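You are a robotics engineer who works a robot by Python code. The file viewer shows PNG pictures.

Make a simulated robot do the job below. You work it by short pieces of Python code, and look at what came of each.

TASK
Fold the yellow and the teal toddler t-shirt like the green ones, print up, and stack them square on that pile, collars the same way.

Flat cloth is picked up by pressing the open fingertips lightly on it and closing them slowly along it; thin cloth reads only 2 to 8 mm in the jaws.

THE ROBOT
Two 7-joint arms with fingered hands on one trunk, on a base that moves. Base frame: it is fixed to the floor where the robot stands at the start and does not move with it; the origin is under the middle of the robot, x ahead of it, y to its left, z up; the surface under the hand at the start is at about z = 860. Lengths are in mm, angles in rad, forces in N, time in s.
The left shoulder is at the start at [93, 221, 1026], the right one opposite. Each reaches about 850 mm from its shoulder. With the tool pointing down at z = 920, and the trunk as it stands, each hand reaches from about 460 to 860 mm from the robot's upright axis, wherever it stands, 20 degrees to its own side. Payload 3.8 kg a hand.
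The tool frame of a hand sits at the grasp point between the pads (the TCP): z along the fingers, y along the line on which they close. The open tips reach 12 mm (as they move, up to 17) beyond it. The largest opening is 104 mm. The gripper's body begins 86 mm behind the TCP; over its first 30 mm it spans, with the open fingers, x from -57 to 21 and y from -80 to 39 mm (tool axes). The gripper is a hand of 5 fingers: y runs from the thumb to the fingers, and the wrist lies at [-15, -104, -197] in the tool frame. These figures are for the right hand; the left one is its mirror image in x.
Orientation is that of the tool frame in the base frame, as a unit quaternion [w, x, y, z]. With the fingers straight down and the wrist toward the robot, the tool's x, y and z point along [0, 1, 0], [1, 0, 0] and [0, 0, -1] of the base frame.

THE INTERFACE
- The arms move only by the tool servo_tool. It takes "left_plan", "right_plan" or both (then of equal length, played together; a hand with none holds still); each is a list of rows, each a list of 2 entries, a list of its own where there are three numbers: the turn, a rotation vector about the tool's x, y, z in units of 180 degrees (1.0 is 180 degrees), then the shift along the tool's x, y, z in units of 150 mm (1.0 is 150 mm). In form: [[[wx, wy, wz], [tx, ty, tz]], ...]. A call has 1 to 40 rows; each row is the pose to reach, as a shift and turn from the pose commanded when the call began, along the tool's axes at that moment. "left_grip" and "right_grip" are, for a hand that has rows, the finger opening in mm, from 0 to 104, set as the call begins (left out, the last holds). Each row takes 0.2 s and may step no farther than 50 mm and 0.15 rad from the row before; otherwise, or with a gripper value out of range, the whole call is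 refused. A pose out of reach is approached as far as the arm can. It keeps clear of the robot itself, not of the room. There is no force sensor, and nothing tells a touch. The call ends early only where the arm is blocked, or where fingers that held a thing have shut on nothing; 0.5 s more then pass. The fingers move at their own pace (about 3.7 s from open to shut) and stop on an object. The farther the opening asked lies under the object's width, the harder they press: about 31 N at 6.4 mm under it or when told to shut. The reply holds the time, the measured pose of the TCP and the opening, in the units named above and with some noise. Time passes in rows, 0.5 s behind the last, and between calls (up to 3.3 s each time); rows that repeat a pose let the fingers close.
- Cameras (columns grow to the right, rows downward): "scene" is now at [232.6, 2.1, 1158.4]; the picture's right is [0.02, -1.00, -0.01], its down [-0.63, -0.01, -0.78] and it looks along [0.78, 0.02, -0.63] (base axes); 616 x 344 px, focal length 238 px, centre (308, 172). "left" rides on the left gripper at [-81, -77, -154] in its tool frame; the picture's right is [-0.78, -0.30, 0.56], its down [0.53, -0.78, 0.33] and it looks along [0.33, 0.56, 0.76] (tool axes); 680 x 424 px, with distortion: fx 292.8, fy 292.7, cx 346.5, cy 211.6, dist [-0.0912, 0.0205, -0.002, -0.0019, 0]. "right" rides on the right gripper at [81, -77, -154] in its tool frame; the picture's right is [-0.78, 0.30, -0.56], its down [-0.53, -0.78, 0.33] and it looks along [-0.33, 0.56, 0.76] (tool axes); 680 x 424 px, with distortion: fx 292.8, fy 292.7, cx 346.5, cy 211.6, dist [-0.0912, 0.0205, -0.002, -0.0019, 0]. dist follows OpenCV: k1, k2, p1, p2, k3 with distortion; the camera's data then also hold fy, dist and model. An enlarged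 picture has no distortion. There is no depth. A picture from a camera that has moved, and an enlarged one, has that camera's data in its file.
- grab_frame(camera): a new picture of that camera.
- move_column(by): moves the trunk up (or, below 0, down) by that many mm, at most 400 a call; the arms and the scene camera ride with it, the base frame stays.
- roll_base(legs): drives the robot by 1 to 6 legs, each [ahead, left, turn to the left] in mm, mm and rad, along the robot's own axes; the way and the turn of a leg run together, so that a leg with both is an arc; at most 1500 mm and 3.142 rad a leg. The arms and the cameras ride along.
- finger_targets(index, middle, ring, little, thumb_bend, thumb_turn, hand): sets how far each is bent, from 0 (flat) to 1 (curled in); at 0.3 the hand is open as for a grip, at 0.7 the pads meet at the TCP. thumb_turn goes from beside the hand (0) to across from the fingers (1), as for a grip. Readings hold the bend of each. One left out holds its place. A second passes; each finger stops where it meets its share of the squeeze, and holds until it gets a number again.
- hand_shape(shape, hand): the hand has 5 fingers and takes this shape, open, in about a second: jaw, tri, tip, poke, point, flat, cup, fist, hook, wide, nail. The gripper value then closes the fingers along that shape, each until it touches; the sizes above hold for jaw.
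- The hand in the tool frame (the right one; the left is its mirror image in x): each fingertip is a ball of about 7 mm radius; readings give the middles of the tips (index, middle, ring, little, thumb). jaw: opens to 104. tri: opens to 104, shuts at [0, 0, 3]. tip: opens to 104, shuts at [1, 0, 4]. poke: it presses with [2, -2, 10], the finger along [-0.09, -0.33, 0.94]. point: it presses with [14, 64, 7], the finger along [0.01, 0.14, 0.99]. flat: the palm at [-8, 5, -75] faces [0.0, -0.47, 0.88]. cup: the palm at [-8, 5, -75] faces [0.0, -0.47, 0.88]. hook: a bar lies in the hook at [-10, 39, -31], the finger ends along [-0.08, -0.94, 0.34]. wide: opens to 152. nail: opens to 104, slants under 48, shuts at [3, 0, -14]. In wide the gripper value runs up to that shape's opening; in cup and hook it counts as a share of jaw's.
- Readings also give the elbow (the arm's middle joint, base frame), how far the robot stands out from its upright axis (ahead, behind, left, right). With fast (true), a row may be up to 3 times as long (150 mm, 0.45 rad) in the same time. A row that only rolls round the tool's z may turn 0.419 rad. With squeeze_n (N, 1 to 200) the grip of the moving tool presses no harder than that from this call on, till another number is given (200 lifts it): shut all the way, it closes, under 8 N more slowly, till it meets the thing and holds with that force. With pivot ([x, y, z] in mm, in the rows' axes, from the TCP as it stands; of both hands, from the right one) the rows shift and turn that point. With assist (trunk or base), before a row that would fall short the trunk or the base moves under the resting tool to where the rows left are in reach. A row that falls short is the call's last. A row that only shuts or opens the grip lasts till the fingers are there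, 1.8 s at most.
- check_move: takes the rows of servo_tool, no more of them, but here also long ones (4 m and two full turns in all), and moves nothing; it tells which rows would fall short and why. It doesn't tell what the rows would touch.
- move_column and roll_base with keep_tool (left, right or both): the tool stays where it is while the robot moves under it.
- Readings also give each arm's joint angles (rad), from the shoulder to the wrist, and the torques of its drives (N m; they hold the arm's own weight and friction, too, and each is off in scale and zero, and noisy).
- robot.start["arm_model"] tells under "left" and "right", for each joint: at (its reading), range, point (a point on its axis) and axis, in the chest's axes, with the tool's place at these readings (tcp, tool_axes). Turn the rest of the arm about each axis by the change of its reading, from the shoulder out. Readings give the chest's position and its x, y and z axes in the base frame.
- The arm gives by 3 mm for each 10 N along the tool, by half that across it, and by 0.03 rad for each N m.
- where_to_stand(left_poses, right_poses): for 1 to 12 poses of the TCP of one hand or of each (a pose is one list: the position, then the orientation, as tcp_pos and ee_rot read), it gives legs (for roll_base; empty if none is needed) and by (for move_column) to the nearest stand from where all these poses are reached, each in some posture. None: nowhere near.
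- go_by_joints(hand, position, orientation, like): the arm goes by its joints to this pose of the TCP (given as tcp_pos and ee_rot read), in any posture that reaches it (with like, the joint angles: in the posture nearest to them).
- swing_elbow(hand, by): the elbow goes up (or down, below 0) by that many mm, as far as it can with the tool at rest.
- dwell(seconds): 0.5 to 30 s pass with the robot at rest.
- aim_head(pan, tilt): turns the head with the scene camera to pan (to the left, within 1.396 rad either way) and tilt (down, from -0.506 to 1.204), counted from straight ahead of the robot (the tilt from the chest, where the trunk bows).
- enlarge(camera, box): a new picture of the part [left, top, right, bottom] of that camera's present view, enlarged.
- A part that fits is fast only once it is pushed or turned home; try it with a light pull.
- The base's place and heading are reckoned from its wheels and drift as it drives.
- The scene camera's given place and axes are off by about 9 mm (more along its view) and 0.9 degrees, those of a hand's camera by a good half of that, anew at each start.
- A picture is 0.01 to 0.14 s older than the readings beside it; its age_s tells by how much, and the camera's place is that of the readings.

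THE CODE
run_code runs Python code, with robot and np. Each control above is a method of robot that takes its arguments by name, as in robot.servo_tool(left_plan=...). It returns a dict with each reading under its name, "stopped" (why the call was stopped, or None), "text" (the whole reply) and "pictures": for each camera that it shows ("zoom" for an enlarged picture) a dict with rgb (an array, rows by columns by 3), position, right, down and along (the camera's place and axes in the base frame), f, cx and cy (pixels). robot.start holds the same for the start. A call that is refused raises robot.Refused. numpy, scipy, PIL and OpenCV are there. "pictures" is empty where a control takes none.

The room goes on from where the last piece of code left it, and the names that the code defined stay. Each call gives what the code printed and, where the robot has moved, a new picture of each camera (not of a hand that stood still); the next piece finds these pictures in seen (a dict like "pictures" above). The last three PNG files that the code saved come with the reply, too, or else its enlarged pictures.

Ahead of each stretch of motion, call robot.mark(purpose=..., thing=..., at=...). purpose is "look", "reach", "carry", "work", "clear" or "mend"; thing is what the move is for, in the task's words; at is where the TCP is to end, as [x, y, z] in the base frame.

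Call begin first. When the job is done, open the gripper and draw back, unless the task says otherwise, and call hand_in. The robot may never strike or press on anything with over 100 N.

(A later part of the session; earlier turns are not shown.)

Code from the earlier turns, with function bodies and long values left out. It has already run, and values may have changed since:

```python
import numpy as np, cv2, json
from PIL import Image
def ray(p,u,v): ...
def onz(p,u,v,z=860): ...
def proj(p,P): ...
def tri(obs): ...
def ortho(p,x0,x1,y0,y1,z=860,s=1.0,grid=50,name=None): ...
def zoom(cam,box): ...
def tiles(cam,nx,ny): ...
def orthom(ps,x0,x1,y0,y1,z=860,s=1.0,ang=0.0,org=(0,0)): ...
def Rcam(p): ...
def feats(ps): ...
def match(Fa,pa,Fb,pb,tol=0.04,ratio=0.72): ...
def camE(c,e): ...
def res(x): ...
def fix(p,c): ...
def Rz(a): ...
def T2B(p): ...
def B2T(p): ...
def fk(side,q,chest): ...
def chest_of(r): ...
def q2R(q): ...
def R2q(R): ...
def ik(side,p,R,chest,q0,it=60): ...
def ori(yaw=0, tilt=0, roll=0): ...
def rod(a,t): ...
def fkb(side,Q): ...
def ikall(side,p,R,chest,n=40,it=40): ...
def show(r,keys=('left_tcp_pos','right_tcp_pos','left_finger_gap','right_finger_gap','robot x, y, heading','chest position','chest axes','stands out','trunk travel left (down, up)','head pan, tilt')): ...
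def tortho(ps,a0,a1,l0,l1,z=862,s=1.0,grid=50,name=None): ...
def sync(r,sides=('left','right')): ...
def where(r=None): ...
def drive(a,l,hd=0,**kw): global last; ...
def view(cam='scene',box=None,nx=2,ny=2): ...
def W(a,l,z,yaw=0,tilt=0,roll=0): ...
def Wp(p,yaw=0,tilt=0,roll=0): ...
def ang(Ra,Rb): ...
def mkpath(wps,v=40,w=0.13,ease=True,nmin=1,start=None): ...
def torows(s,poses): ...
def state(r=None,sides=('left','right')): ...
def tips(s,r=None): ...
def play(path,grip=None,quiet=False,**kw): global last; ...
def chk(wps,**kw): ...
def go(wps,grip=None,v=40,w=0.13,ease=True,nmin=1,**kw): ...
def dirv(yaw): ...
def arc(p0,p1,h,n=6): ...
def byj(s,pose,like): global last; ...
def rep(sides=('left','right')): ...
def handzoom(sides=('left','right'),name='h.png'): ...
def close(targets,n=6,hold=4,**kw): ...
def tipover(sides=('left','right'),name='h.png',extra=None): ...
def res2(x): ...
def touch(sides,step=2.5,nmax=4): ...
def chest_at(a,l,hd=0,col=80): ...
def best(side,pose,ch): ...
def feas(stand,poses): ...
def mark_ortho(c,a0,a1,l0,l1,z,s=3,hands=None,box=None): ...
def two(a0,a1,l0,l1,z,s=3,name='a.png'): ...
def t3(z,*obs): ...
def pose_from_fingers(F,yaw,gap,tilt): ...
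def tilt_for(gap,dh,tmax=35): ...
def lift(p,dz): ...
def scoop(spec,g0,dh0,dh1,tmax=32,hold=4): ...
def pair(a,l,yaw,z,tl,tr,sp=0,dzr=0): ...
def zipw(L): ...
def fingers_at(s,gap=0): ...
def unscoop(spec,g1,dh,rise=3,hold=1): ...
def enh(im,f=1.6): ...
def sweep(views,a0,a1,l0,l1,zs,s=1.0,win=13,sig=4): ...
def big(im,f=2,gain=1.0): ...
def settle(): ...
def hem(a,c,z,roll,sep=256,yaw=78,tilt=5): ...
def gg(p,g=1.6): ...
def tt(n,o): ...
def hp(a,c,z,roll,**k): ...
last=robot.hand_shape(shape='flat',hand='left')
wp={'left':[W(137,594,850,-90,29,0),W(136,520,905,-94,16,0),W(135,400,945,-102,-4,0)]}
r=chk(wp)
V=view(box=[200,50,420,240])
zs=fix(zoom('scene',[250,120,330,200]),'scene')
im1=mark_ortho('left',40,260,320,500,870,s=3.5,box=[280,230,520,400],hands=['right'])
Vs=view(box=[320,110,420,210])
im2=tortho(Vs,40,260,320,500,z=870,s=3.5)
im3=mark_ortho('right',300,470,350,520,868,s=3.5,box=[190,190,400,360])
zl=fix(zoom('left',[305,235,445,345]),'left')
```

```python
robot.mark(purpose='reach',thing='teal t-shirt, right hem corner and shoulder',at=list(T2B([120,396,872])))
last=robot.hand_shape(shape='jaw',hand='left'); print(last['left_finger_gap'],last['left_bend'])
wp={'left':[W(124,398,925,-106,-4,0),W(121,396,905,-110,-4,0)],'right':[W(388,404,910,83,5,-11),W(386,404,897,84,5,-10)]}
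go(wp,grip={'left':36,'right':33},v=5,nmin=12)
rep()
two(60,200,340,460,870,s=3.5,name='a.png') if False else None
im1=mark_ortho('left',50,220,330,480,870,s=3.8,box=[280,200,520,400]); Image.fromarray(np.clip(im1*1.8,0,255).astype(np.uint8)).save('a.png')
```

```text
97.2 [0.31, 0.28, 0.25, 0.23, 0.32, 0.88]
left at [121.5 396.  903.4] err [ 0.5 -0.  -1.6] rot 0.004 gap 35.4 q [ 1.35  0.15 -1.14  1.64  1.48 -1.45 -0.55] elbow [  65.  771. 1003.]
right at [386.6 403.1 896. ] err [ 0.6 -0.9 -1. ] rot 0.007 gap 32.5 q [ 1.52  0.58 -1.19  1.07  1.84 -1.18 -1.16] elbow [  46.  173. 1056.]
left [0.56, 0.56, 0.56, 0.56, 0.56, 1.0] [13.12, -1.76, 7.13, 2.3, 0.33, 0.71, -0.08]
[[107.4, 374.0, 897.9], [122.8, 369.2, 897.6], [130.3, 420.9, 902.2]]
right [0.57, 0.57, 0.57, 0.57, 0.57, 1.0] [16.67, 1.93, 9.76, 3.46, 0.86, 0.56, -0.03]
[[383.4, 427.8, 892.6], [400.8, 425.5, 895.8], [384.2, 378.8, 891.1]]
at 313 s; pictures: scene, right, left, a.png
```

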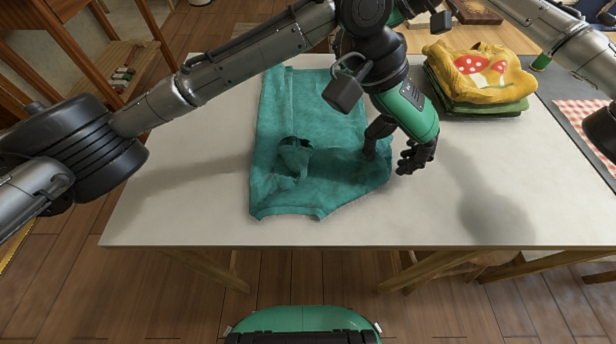

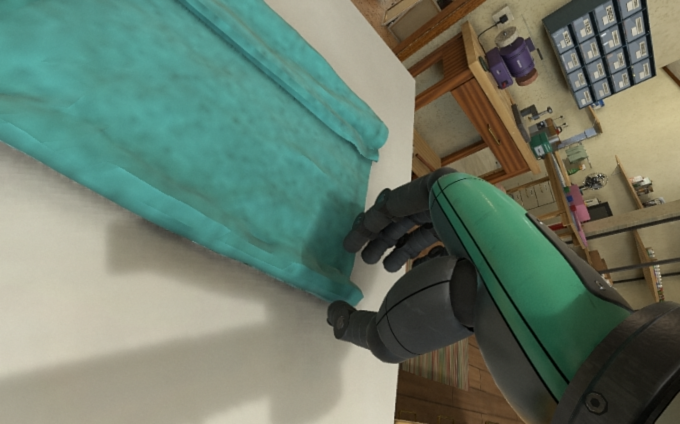

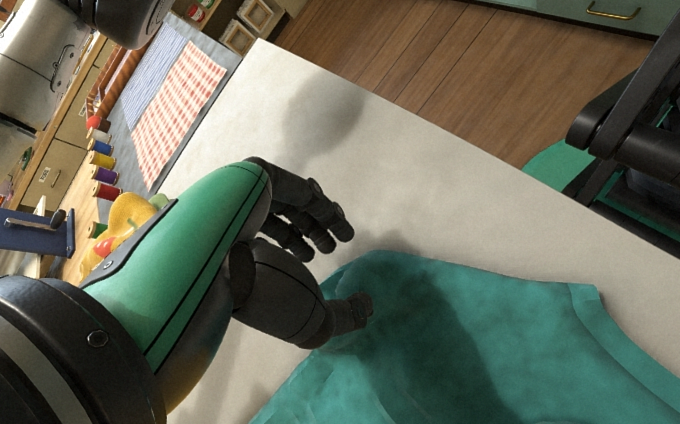

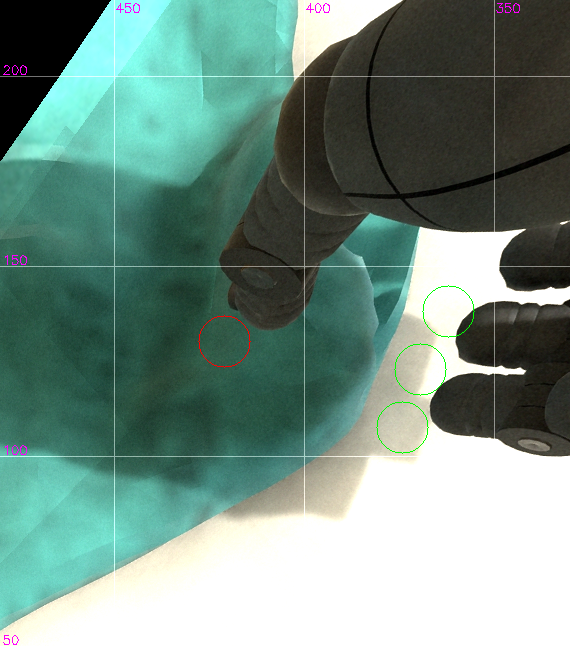

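```python
go({'left':[W(119,392,872,-110,-4,0)],'right':[W(384,404,874,84,5,-9)]},v=10,quiet=True)
settle()
handzoom()
```

```text
{'left': (0.1, 872.6, 11.34), 'right': (0.5, 872.4, 15.3)}
left at [118.6 391.4 872.6] err [-0.4 -0.6  3.1] rot 0.003 gap 35.6 q [ 1.3   0.16 -1.18  1.63  1.44 -1.4  -0.58] elbow [ 59. 771. 988.]
right at [383.8 403.4 872.4] err [-0.2 -0.6  0.9] rot 0.005 gap 32.8 q [ 1.48  0.56 -1.19  1.04  1.84 -1.17 -1.2 ] elbow [  45.  177. 1046.]
left [0.57, 0.56, 0.56, 0.56, 0.56, 1.0] [11.34, -0.83, 4.43, 1.61, 0.0, 0.01, -0.01]
[[104.5, 371.4, 866.5], [119.9, 364.7, 866.9], [127.4, 416.4, 871.3]]
right [0.57, 0.57, 0.57, 0.57, 0.57, 1.0] [15.3, 2.18, 8.18, 3.61, 0.59, 0.38, 0.07]
[[380.3, 428.2, 869.0], [397.8, 426.0, 871.9], [382.9, 379.6, 868.2]]
at 315 s; pictures: scene, right, left, h.png
```

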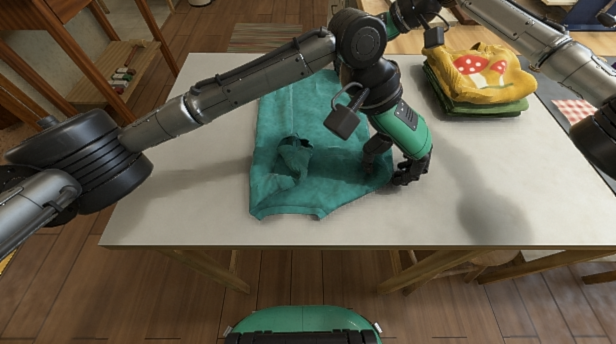

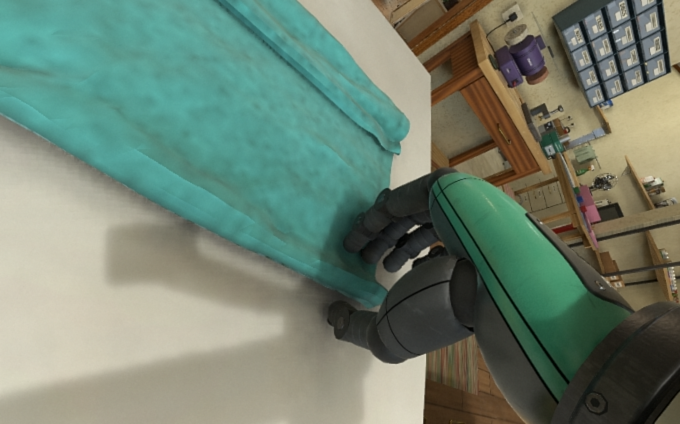

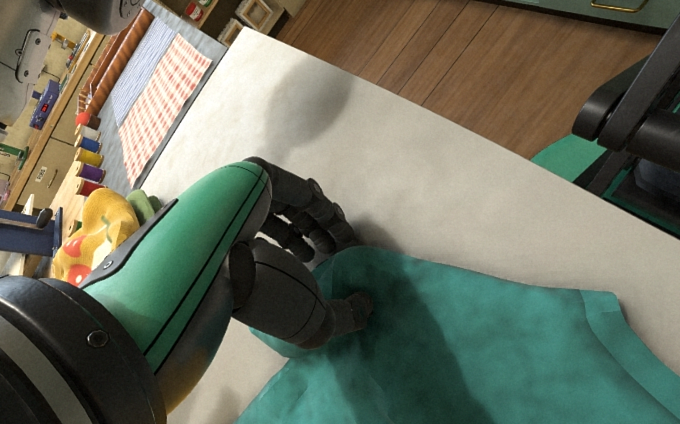

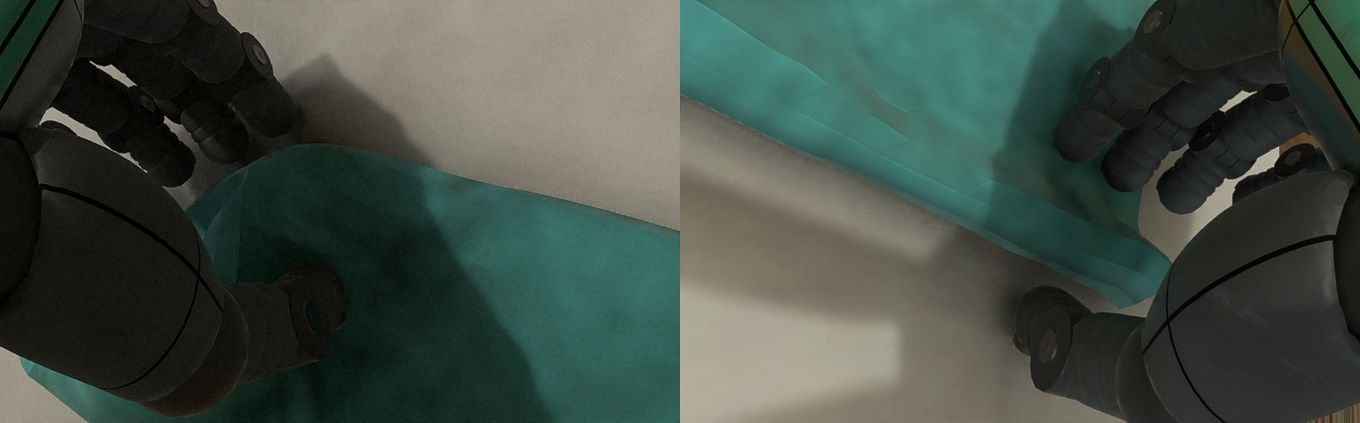

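```python
robot.mark(purpose='work',thing='teal t-shirt, right side fold',at=list(T2B([124,508,890])))
close({'left':W(124,406,871,-110,-4,0),'right':W(385,412,871.5,84,5,-9)},n=7,hold=4)
go({'left':[W(124,410,893,-108,-2,0)],'right':[W(385,414,888,84,1,-11)]},v=10)
handzoom()
```

```text
left at [124.  406.  872.1] err [-0.   0.   1.1] rot 0.004 gap 0.0 q [ 1.29  0.19 -1.17  1.66  1.45 -1.41 -0.6 ] elbow [ 58. 783. 987.]
right at [385.4 411.1 871.7] err [ 0.4 -0.9  0.2] rot 0.005 gap 0.0 q [ 1.48  0.55 -1.19  1.03  1.84 -1.17 -1.19] elbow [  47.  182. 1046.]
left at [124.7 410.5 892.3] err [ 0.7  0.5 -0.7] rot 0.006 gap 0.0 q [ 1.3   0.22 -1.12  1.7   1.47 -1.42 -0.56] elbow [ 58. 790. 990.]
right at [385.4 413.  886.6] err [ 0.4 -1.  -1.4] rot 0.005 gap 0.0 q [ 1.52  0.56 -1.22  1.1   1.76 -1.17 -1.11] elbow [  49.  179. 1056.]
at 319 s; pictures: scene, right, left, h.png
```

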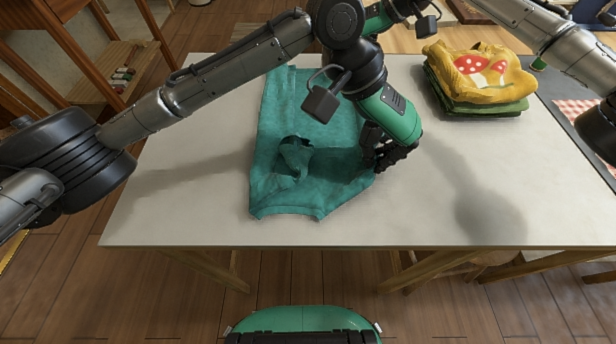

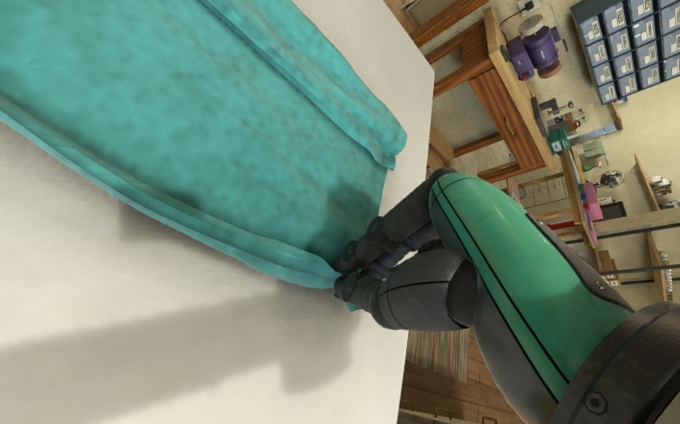

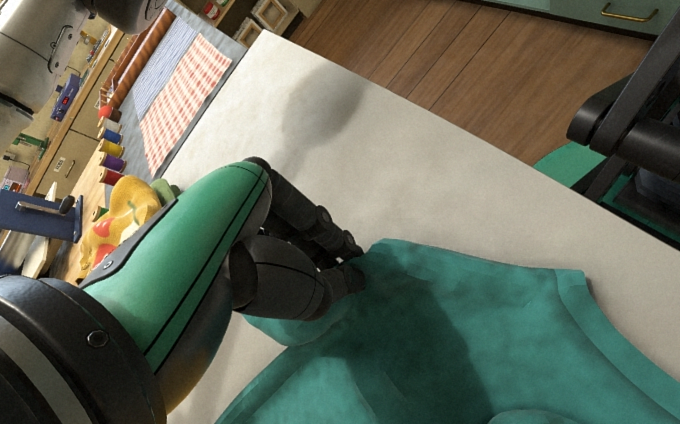

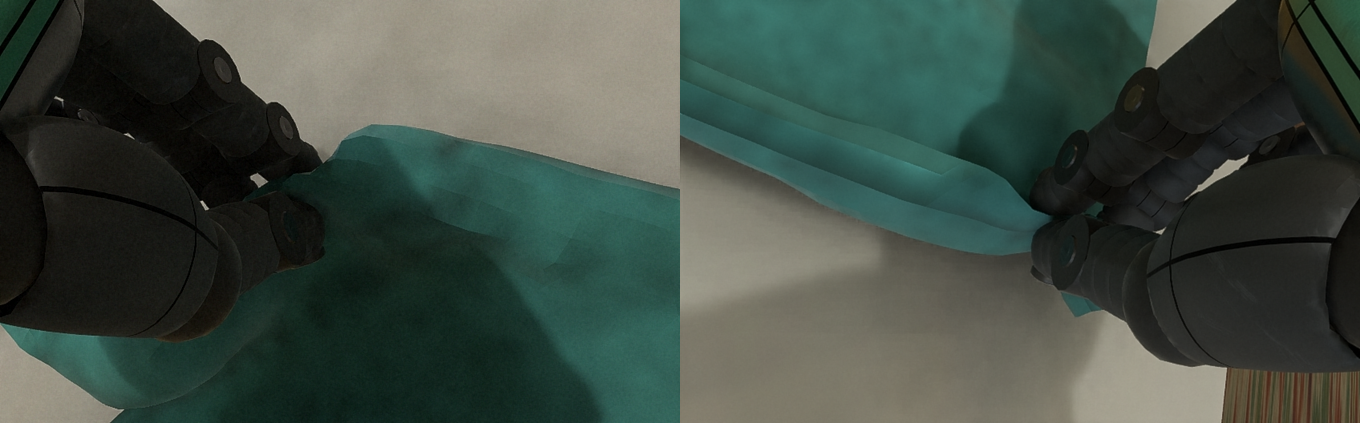

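```python
wp={'left':[W(123,428,916,-104,5,0),W(121,458,927,-99,13,0),W(119,488,918,-94,22,0),W(118,508,896,-90,30,0)],
    'right':[W(385,429,904,83,-9,-14),W(385,453,910,81,-20,-17),W(385,477,904,79,-31,-20),W(385,494,889,78,-40,-21)]}
r=chk(wp)
if 'every row' in r['text']: go(wp,v=13,w=0.09)
V=view(box=[200,50,420,240]); tortho(V,0,480,350,700,z=870,s=1.9,name='t.png')
```

```text
8 rows: every row is in reach
left fingertips at the last pose, as now bent (base frame): [[610.0, 217.0, 893.0], [627.0, 213.0, 892.0], [644.0, 211.0, 895.0], [660.0, 208.0, 906.0], [620.0, 227.0, 887.0]]
right fingertips at the last pose, as now bent (base frame): [[857.0, 108.0, 880.0], [870.0, 100.0, 888.0], [885.0, 96.0, 896.0], [901.0, 102.0, 907.0], [857.0, 99.0, 889.0]]
left at [118.7 508.3 894.6] err [ 0.7  0.3 -1.4] rot 0.007 gap 0.0 q [ 0.74  0.76 -0.73  2.11  1.7  -0.95 -0.75] elbow [-71. 939. 926.]
right at [385.9 493.6 888.3] err [ 0.9 -0.4 -0.7] rot 0.003 gap 0.0 q [ 1.76  0.   -1.6   0.78  1.34 -1.41 -0.8 ] elbow [  84.  339. 1107.]
at 322 s; pictures: scene, right, left, t.png
```

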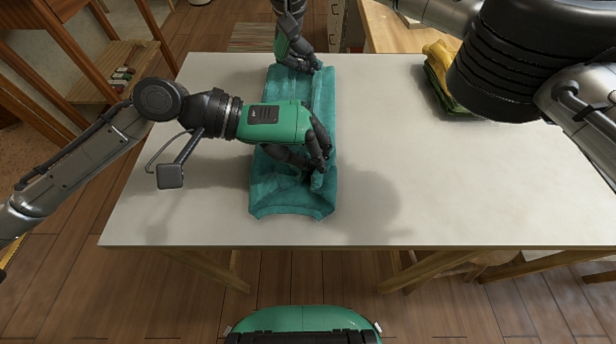

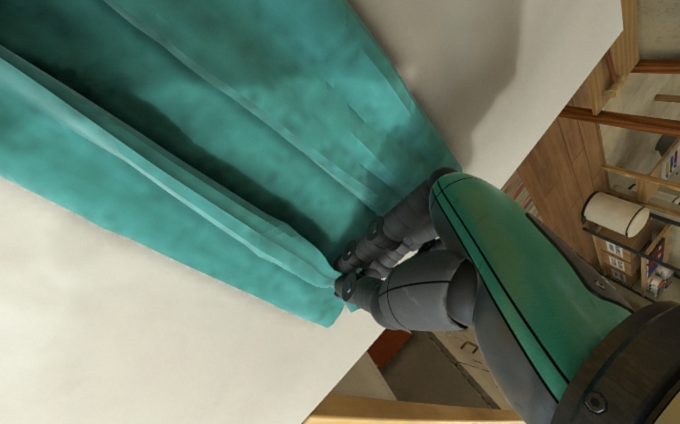

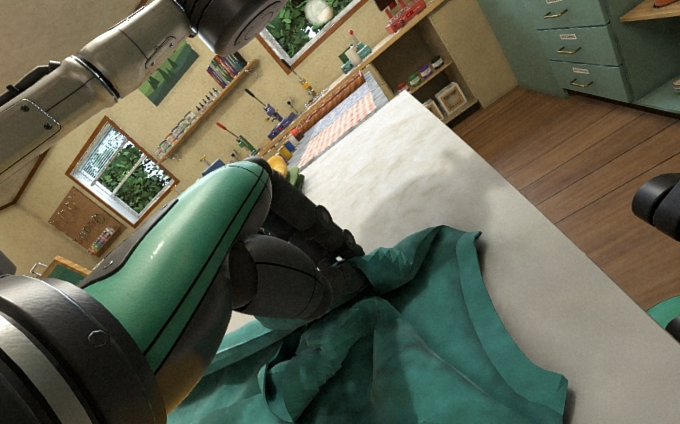

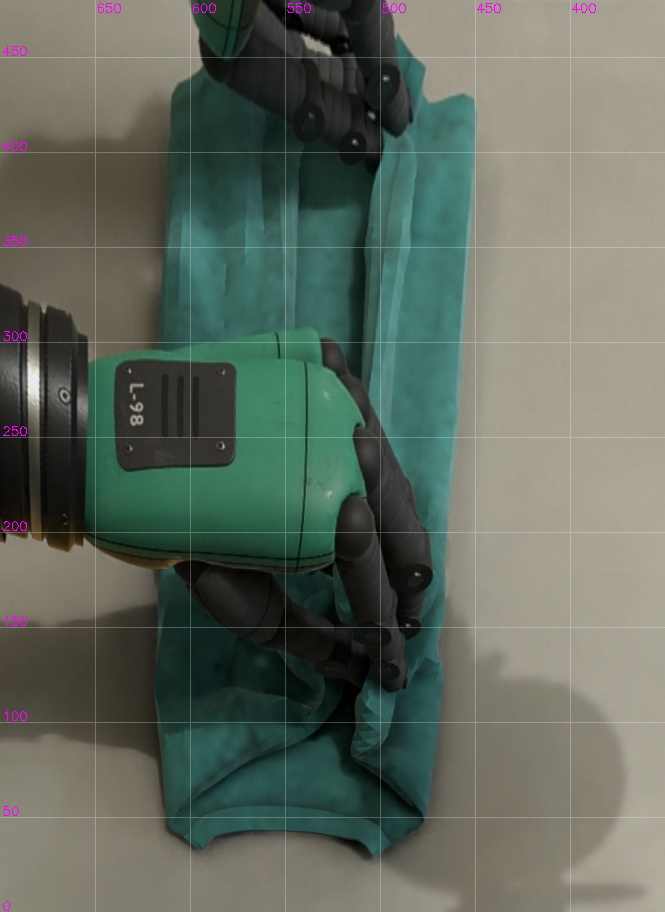

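```python
robot.mark(purpose='clear',thing='teal t-shirt',at=list(T2B([122,545,895])))
wp={'left':[W(118,514,899,-90,27,0),W(119,524,897,-90,17,0)],'right':[W(385,504,895,78,-37,-21),W(385,516,897,78,-28,-21)]}
r=chk(wp)
if 'every row' in r['text']: go(wp,grip=28,v=4,w=0.06,ease=False,nmin=6)
rep()
V=view(box=[200,50,420,240]); tortho(V,0,480,350,700,z=870,s=1.9,name='t.png')
```

```text
4 rows: every row is in reach
left fingertips at the last pose, as now bent (base frame): [[617.0, 231.0, 893.0], [636.0, 228.0, 892.0], [651.0, 225.0, 896.0], [666.0, 220.0, 908.0], [628.0, 242.0, 891.0]]
right fingertips at the last pose, as now bent (base frame): [[867.0, 131.0, 887.0], [879.0, 120.0, 896.0], [893.0, 115.0, 905.0], [907.0, 118.0, 919.0], [865.0, 120.0, 895.0]]
left at [119.  523.8 896.1] err [-0.  -0.2 -0.9] rot 0.001 gap 28.3 q [ 0.9   0.76 -0.8   2.13  1.57 -1.11 -0.55] elbow [-44. 938. 949.]
right at [385.9 515.1 896. ] err [ 0.9 -0.9 -1. ] rot 0.004 gap 30.2 q [ 1.74  0.12 -1.51  0.95  1.36 -1.3  -0.71] elbow [  85.  304. 1103.]
left [0.59, 0.59, 0.6, 0.59, 0.59, 1.0] [9.88, 2.51, 6.79, 3.3, 0.59, 0.9, -0.04]
[[113.2, 502.3, 898.5], [130.0, 501.8, 898.2], [118.5, 543.8, 887.2]]
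right [0.59, 0.59, 0.59, 0.59, 0.58, 1.0] [16.6, 1.12, 9.47, 1.58, -0.01, 0.58, 0.06]
[[385.3, 531.7, 880.3], [401.6, 531.1, 885.4], [382.5, 494.9, 904.2]]
at 324 s; pictures: scene, right, left, t.png
```

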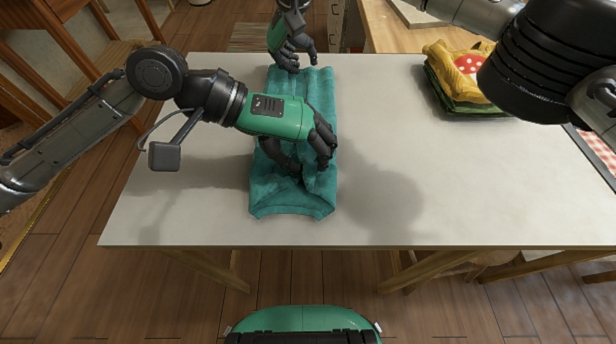

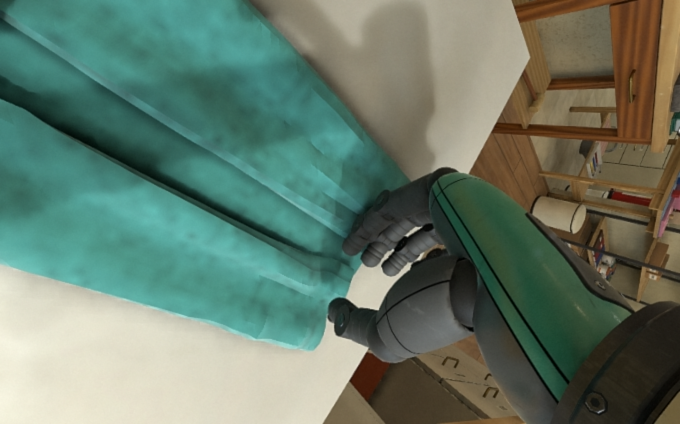

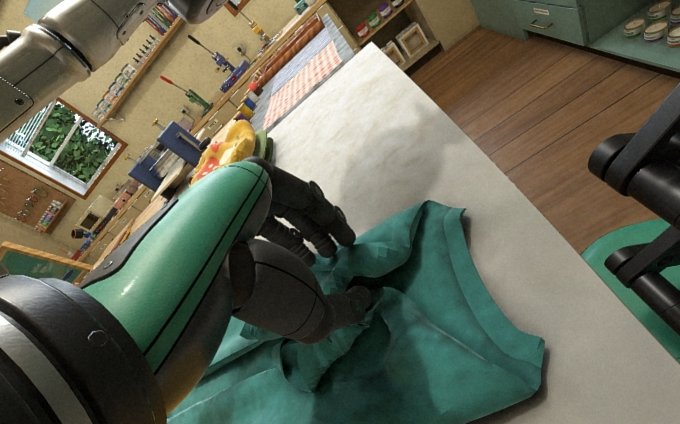

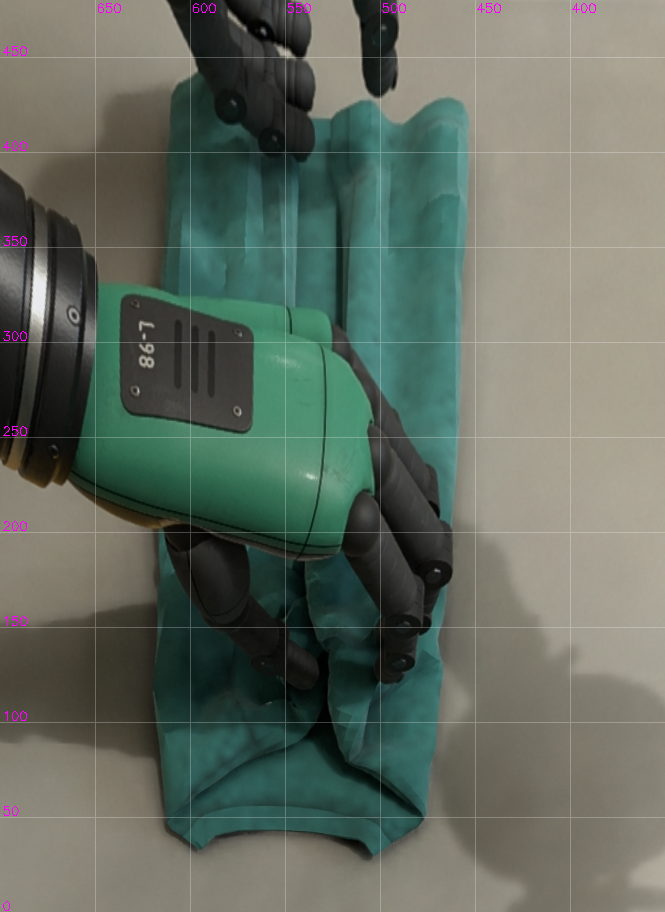

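```python
robot.mark(purpose='work',thing='teal t-shirt, smooth the side folds',at=list(T2B([140,558,812])))
wp={'left':[W(124,535,912,-90,18,0),W(138,552,925,-90,26,0)],'right':[W(384,516,915,78,-18,-17),W(375,508,925,80,14,-6)]}
r=chk(wp)
if 'every row' in r['text']: go(wp,v=20,w=0.12)
last=robot.hand_shape(shape='flat',hand='left'); last=robot.hand_shape(shape='flat',hand='right')
V=view(box=[200,50,420,240]); tortho(V,0,480,350,700,z=870,s=1.9,name='t.png')
wp={'left':[W(140,558,860,-90,30,0),W(140,558,813,-90,30,0)],'right':[W(370,508,862,82,28,0),W(368,508,815,82,30,0)]}
r=chk(wp)
```

```text
8 rows: every row is in reach
left fingertips at the last pose, as now bent (base frame): [[641.0, 237.0, 930.0], [656.0, 230.0, 930.0], [673.0, 226.0, 933.0], [688.0, 223.0, 945.0], [661.0, 271.0, 912.0]]
right fingertips at the last pose, as now bent (base frame): [[864.0, 144.0, 925.0], [878.0, 135.0, 926.0], [891.0, 125.0, 932.0], [901.0, 118.0, 946.0], [846.0, 105.0, 916.0]]
left at [138.7 552.2 924.2] err [ 0.7  0.2 -0.8] rot 0.005 gap 28.3 q [ 0.82  0.82 -0.65  2.08  1.79 -1.08 -0.74] elbow [-64. 955. 950.]
right at [375.3 506.8 924. ] err [ 0.3 -1.2 -1. ] rot 0.006 gap 30.2 q [ 1.49  0.47 -1.15  1.15  1.83 -1.05 -0.94] elbow [  57.  202. 1047.]
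5 rows: every row is in reach
left fingertips at the last pose, as now bent (base frame): [[620.0, 198.0, 882.0], [637.0, 179.0, 882.0], [660.0, 179.0, 882.0], [691.0, 195.0, 881.0], [611.0, 251.0, 881.0]]
right fingertips at the last pose, as now bent (base frame): [[876.0, 191.0, 877.0], [901.0, 191.0, 881.0], [913.0, 169.0, 874.0], [920.0, 138.0, 876.0], [823.0, 169.0, 881.0]]
at 328 s; pictures: scene, right, left, t.png
```

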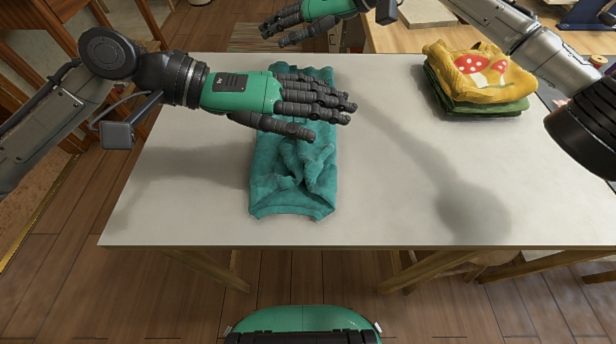

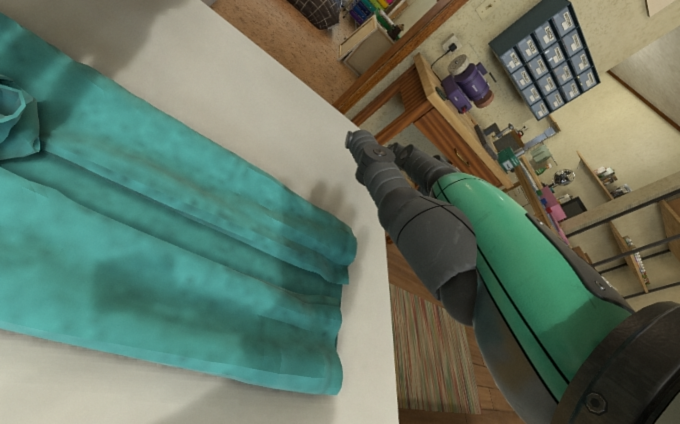

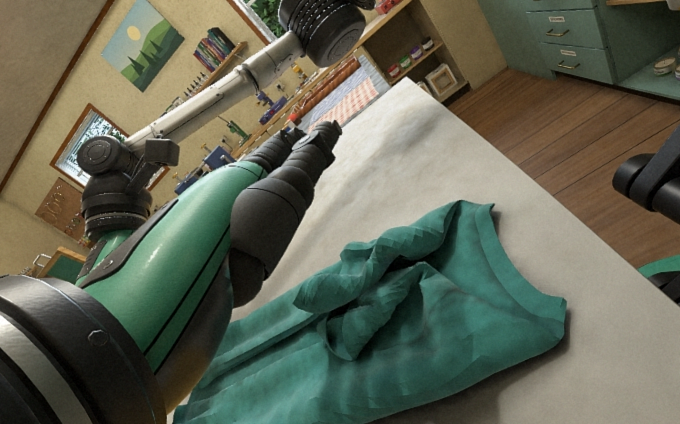

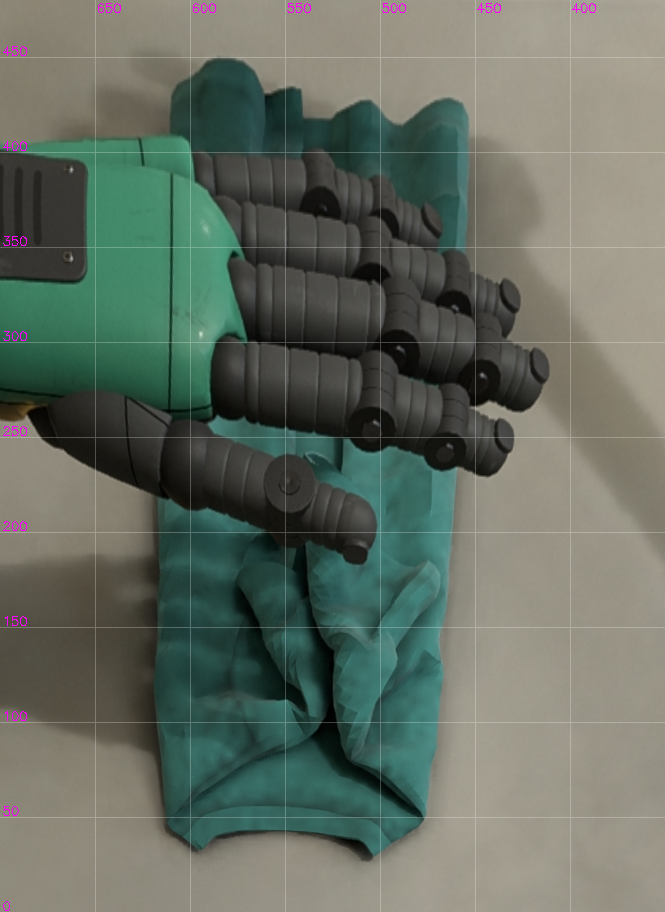

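```python
wp={'left':[W(148,552,862,-90,30,0),W(148,552,816,-90,30,0)],'right':[W(366,508,862,82,28,0),W(364,508,816,82,30,0)]}
go(wp,v=24,w=0.11); rep()
touch(['left','right'],step=3,nmax=2); state(); rep()
```

```text
left at [147.9 552.3 815.1] err [-0.1  0.3 -0.9] rot 0.004 gap 95.9 q [ 0.6   0.76 -0.69  1.9   1.83 -0.99 -1.11] elbow [-97. 942. 912.]
right at [364.2 507.6 815.2] err [ 0.2 -0.4 -0.8] rot 0.004 gap 95.9 q [ 1.19  0.37 -0.94  0.88  2.07 -1.09 -1.42] elbow [ 37. 228. 972.]
left [0.0, 0.0, 0.0, 0.0, 0.32, 0.0] [9.7, 3.39, 6.04, 5.14, 0.77, 0.62, 0.08]
[[135.3, 481.7, 884.6], [159.0, 469.8, 885.4], [106.9, 527.5, 883.9]]
right [0.0, 0.0, 0.01, 0.0, 0.7, 0.0] [15.84, 3.26, 7.91, 6.54, 1.15, 0.33, 0.14]
[[362.4, 579.2, 884.3], [386.6, 587.3, 884.7], [327.1, 538.4, 884.4]]
{'left': (3.2, 811.9, 9.45), 'right': (3.1, 812.1, 16.12)}
{'left': (2.2, 809.7, 9.8), 'right': (3.5, 808.6, 16.09)}
left at [148.5 552.6 809.7] err [ 0.5  0.6 -0.3] rot 0.005 gap 95.9 q [ 0.6   0.76 -0.69  1.89  1.83 -0.99 -1.12] elbow [-98. 940. 910.]
right at [364.6 507.3 808.6] err [ 0.6 -0.7 -1.4] rot 0.005 gap 95.9 q [ 1.19  0.36 -0.94  0.85  2.07 -1.1  -1.44] elbow [ 39. 230. 970.]
left [0.0, 0.0, 0.0, 0.0, 0.32, 0.0] [9.8, 3.17, 6.09, 4.74, 0.77, 0.48, 0.02]
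[[136.0, 482.0, 879.2], [159.7, 470.1, 880.0], [107.7, 527.8, 878.5]]
right [0.0, 0.0, 0.01, 0.0, 0.7, 0.0] [16.09, 1.6, 7.34, 6.69, 1.2, 0.26, 0.01]
[[363.1, 579.0, 877.7], [387.3, 587.1, 878.0], [327.8, 538.2, 877.9]]
at 331 s; pictures: scene, right, left
```

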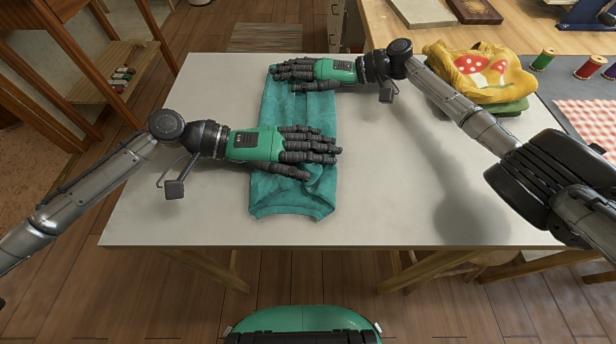

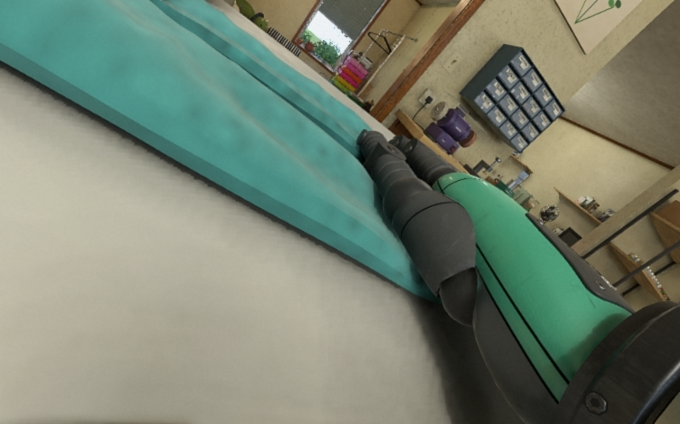

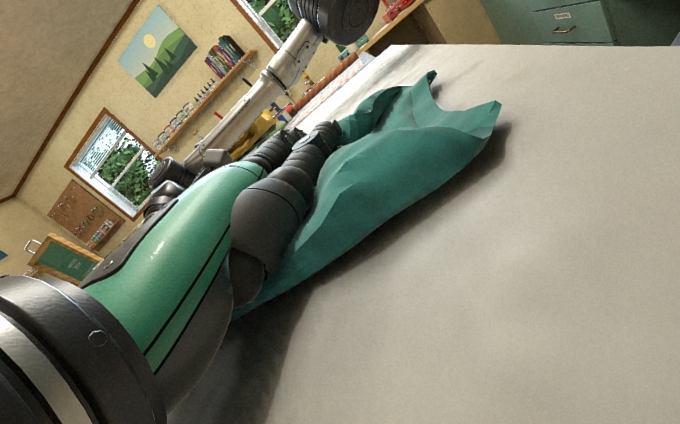

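```python
def sh(a,z,yaw,tilt,c=545,sep=120,roll=0): return [('left',W(a,c+sep/2,z,-yaw,tilt,roll)),('right',W(a,c-sep/2,z,yaw,tilt,-roll))]
for st in [(-272,532,0,70),(-272,532,0,130),(-272,532,0,200),(-320,540,0,70),(-320,540,0,130),(-360,540,0,70)]:
    feas(st,sh(57,872,42,5)+sh(57,872,55,5)+sh(225,1010,42,-10)+sh(398,895,42,-10)+sh(398,895,42,-25))
```

```text
(-272, 532, 0, 70)   --    --    --    --   0.46  0.68  0.74  0.69   --    -- 
(-272, 532, 0, 130)   --    --    --   0.05  0.68  0.71  0.65  0.58   --    -- 
(-272, 532, 0, 200)  0.17  0.19  0.23  0.24  0.52  0.79   --    --    --    -- 
(-320, 540, 0, 70)   --    --   0.05  0.06  0.63  0.78   --    --    --    -- 
(-320, 540, 0, 130)  0.13  0.14  0.19  0.20  0.86  0.80   --    --    --    -- 
(-360, 540, 0, 70)  0.12  0.13  0.19  0.20  0.39  0.46   --    --    --    -- 
at 331 s; pictures: none, as the robot has not moved
```

```python
robot.mark(purpose='reach',thing='teal t-shirt, shoulder corners',at=list(T2B([57,603,915])))
last=robot.move_column(by=140); sync(last); print(last['stopped']); state()
last=robot.hand_shape(shape='jaw',hand='left'); last=robot.hand_shape(shape='jaw',hand='right')
wp={'left':[W(110,600,960,-75,16,0),W(62,612,935,-52,5,0)],'right':[W(230,440,965,68,16,0),W(62,478,935,52,5,0)]}
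r=chk(wp)
print(last['trunk travel left (down, up)'])
```

```text
None
left at [148.7 552.3 947.8] err [0. 0. 0.] rot 0.0 gap 95.9 q [ 0.43  0.53 -0.52  1.7   1.69 -1.19 -1.16] elbow [-129.  888. 1026.]
right at [364.1 507.8 966.9] err [0. 0. 0.] rot 0.0 gap 95.9 q [ 1.21  0.04 -0.43  0.27  1.62 -1.31 -1.67] elbow [  30.  310. 1166.]
10 rows: every row is in reach
left fingertips at the last pose, as now bent (base frame): [[616.0, 280.0, 938.0], [631.0, 284.0, 937.0], [649.0, 288.0, 941.0], [662.0, 297.0, 960.0], [589.0, 395.0, 929.0]]
right fingertips at the last pose, as now bent (base frame): [[603.0, 248.0, 937.0], [613.0, 234.0, 936.0], [620.0, 220.0, 940.0], [622.0, 202.0, 958.0], [505.0, 187.0, 928.0]]
[-329.0, 127.0]
at 337 s; pictures: scene, right, left
```

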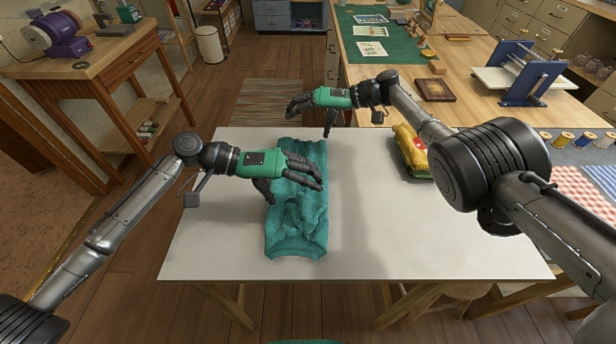

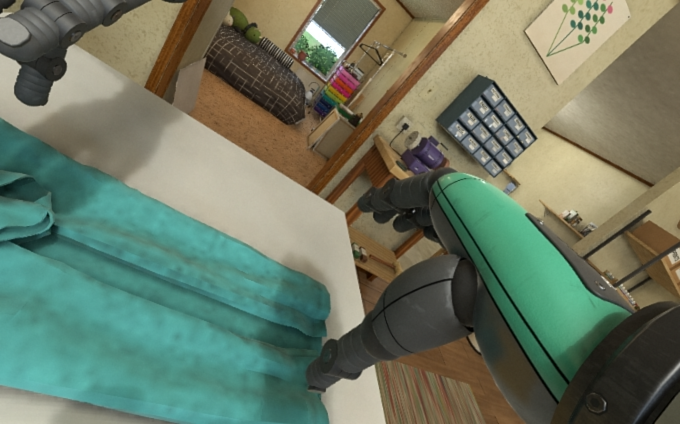

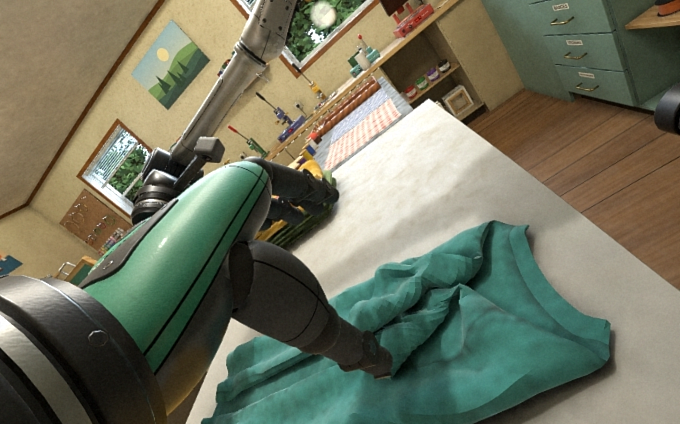

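```python
V=view(box=[230,125,380,275]); tortho(V,0,480,400,700,z=868,s=2,name='t.png')
```

```text
at 340 s; pictures: t.png
```

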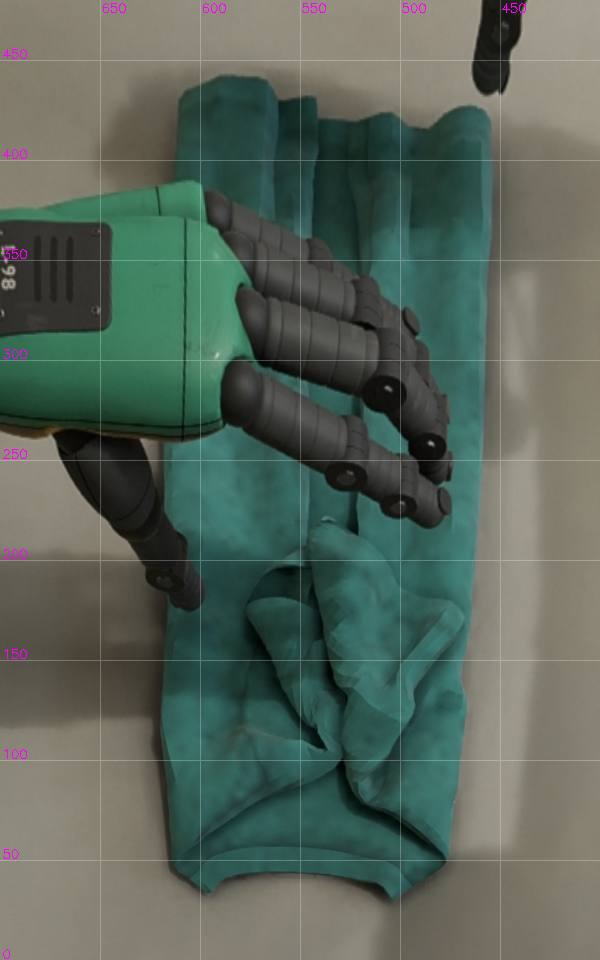

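```python
wp={'left':[W(112,600,958,-75,17,0),W(68,613,935,-57,6,0),W(66,609,903,-55,5,0)],'right':[W(225,440,968,70,17,0),W(72,472,938,57,6,0),W(66,481,903,55,5,0)]}
r=chk(wp)
if 'every row' in r['text']: go(wp,grip=36,v=26,w=0.1)
rep()
two(10,150,440,660,868,s=3,name='a.png')
```

```text
11 rows: every row is in reach
left fingertips at the last pose, as now bent (base frame): [[616.0, 275.0, 906.0], [631.0, 279.0, 905.0], [649.0, 282.0, 909.0], [662.0, 290.0, 928.0], [595.0, 392.0, 897.0]]
right fingertips at the last pose, as now bent (base frame): [[606.0, 251.0, 905.0], [616.0, 239.0, 904.0], [625.0, 224.0, 908.0], [630.0, 208.0, 926.0], [511.0, 183.0, 897.0]]
left at [ 65.5 609.1 903.9] err [-0.5  0.1  0.9] rot 0.007 gap 35.6 q [ 0.08  0.82 -0.55  2.31  0.77 -1.05 -0.09] elbow [-215.  955. 1046.]
right at [ 67.4 480.5 902.9] err [ 1.4 -0.5 -0.1] rot 0.009 gap 36.4 q [ 0.12  0.7  -0.6   2.29  0.68 -1.11 -0.08] elbow [-209.  135. 1025.]
left [0.56, 0.56, 0.56, 0.56, 0.56, 1.0] [6.39, 4.27, 4.58, 5.84, 0.09, 0.86, 0.03]
[[74.9, 584.7, 901.0], [89.5, 594.1, 901.6], [51.0, 629.9, 898.1]]
right [0.56, 0.56, 0.56, 0.56, 0.56, 1.0] [7.38, 3.97, 6.32, 8.49, 0.21, 0.99, -0.02]
[[77.2, 505.2, 900.9], [90.7, 495.2, 900.9], [52.7, 459.6, 897.2]]
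at 347 s; pictures: scene, right, left, a.png
```

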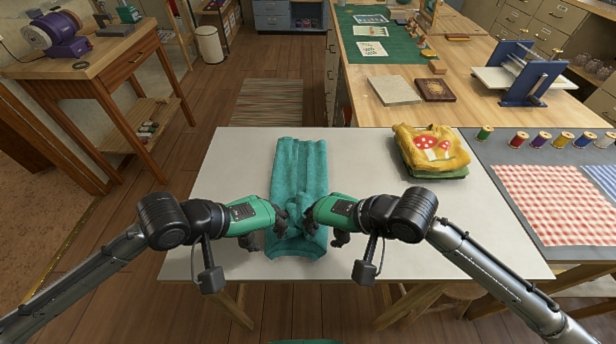

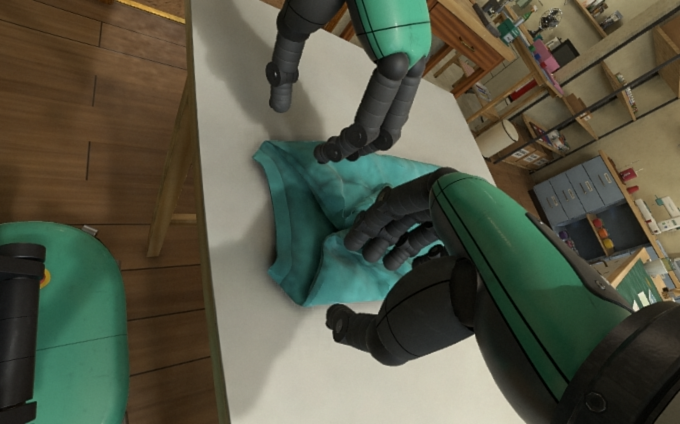

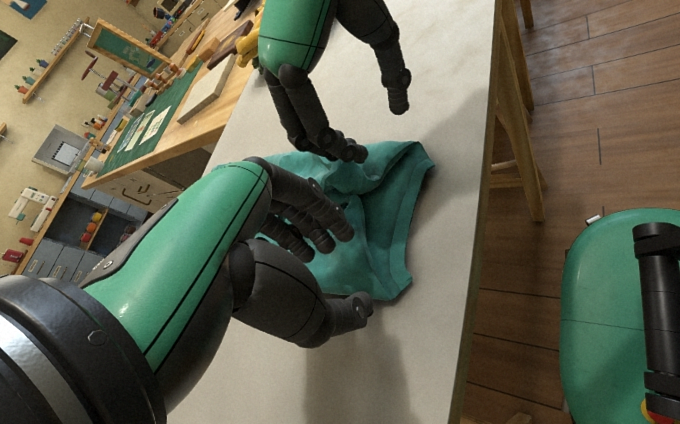

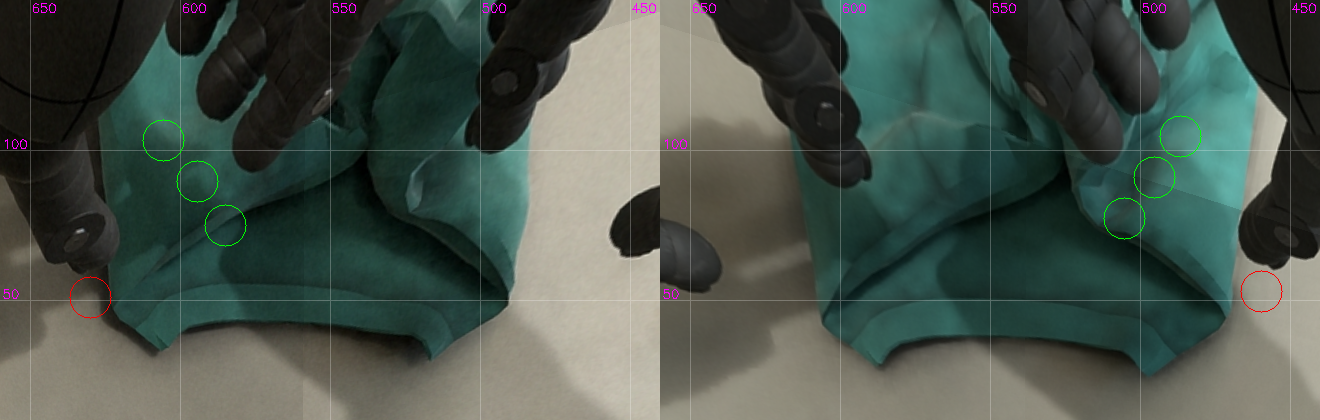

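```python
go({'left':[W(69,614,872,-55,5,0)],'right':[W(68,480,872,55,5,0)]},v=10,quiet=True)
settle()
handzoom()
```

```text
{'left': (2.1, 870.9, 6.3), 'right': (0.6, 871.4, 6.6)}
{'left': (1.2, 869.7, 5.68)}
left at [ 68.5 614.  869.7] err [-0.5 -0.   2.7] rot 0.008 gap 35.9 q [ 0.05  0.81 -0.57  2.23  0.75 -0.96 -0.14] elbow [-222.  953. 1043.]
right at [ 69.8 479.  872.2] err [ 1.8 -1.   2.7] rot 0.009 gap 34.3 q [ 0.09  0.7  -0.62  2.21  0.66 -1.03 -0.12] elbow [-215.  137. 1023.]
left [0.56, 0.56, 0.56, 0.56, 0.56, 1.0] [5.68, 4.54, 3.41, 4.96, 0.08, 0.46, -0.02]
[[77.8, 589.6, 866.8], [92.5, 599.0, 867.5], [54.0, 634.9, 863.9]]
right [0.56, 0.56, 0.56, 0.56, 0.58, 1.0] [6.17, 5.05, 3.99, 7.4, 0.11, 0.6, -0.01]
[[79.6, 503.7, 870.1], [93.0, 493.7, 870.1], [55.3, 457.7, 866.1]]
at 349 s; pictures: scene, right, left, h.png
```

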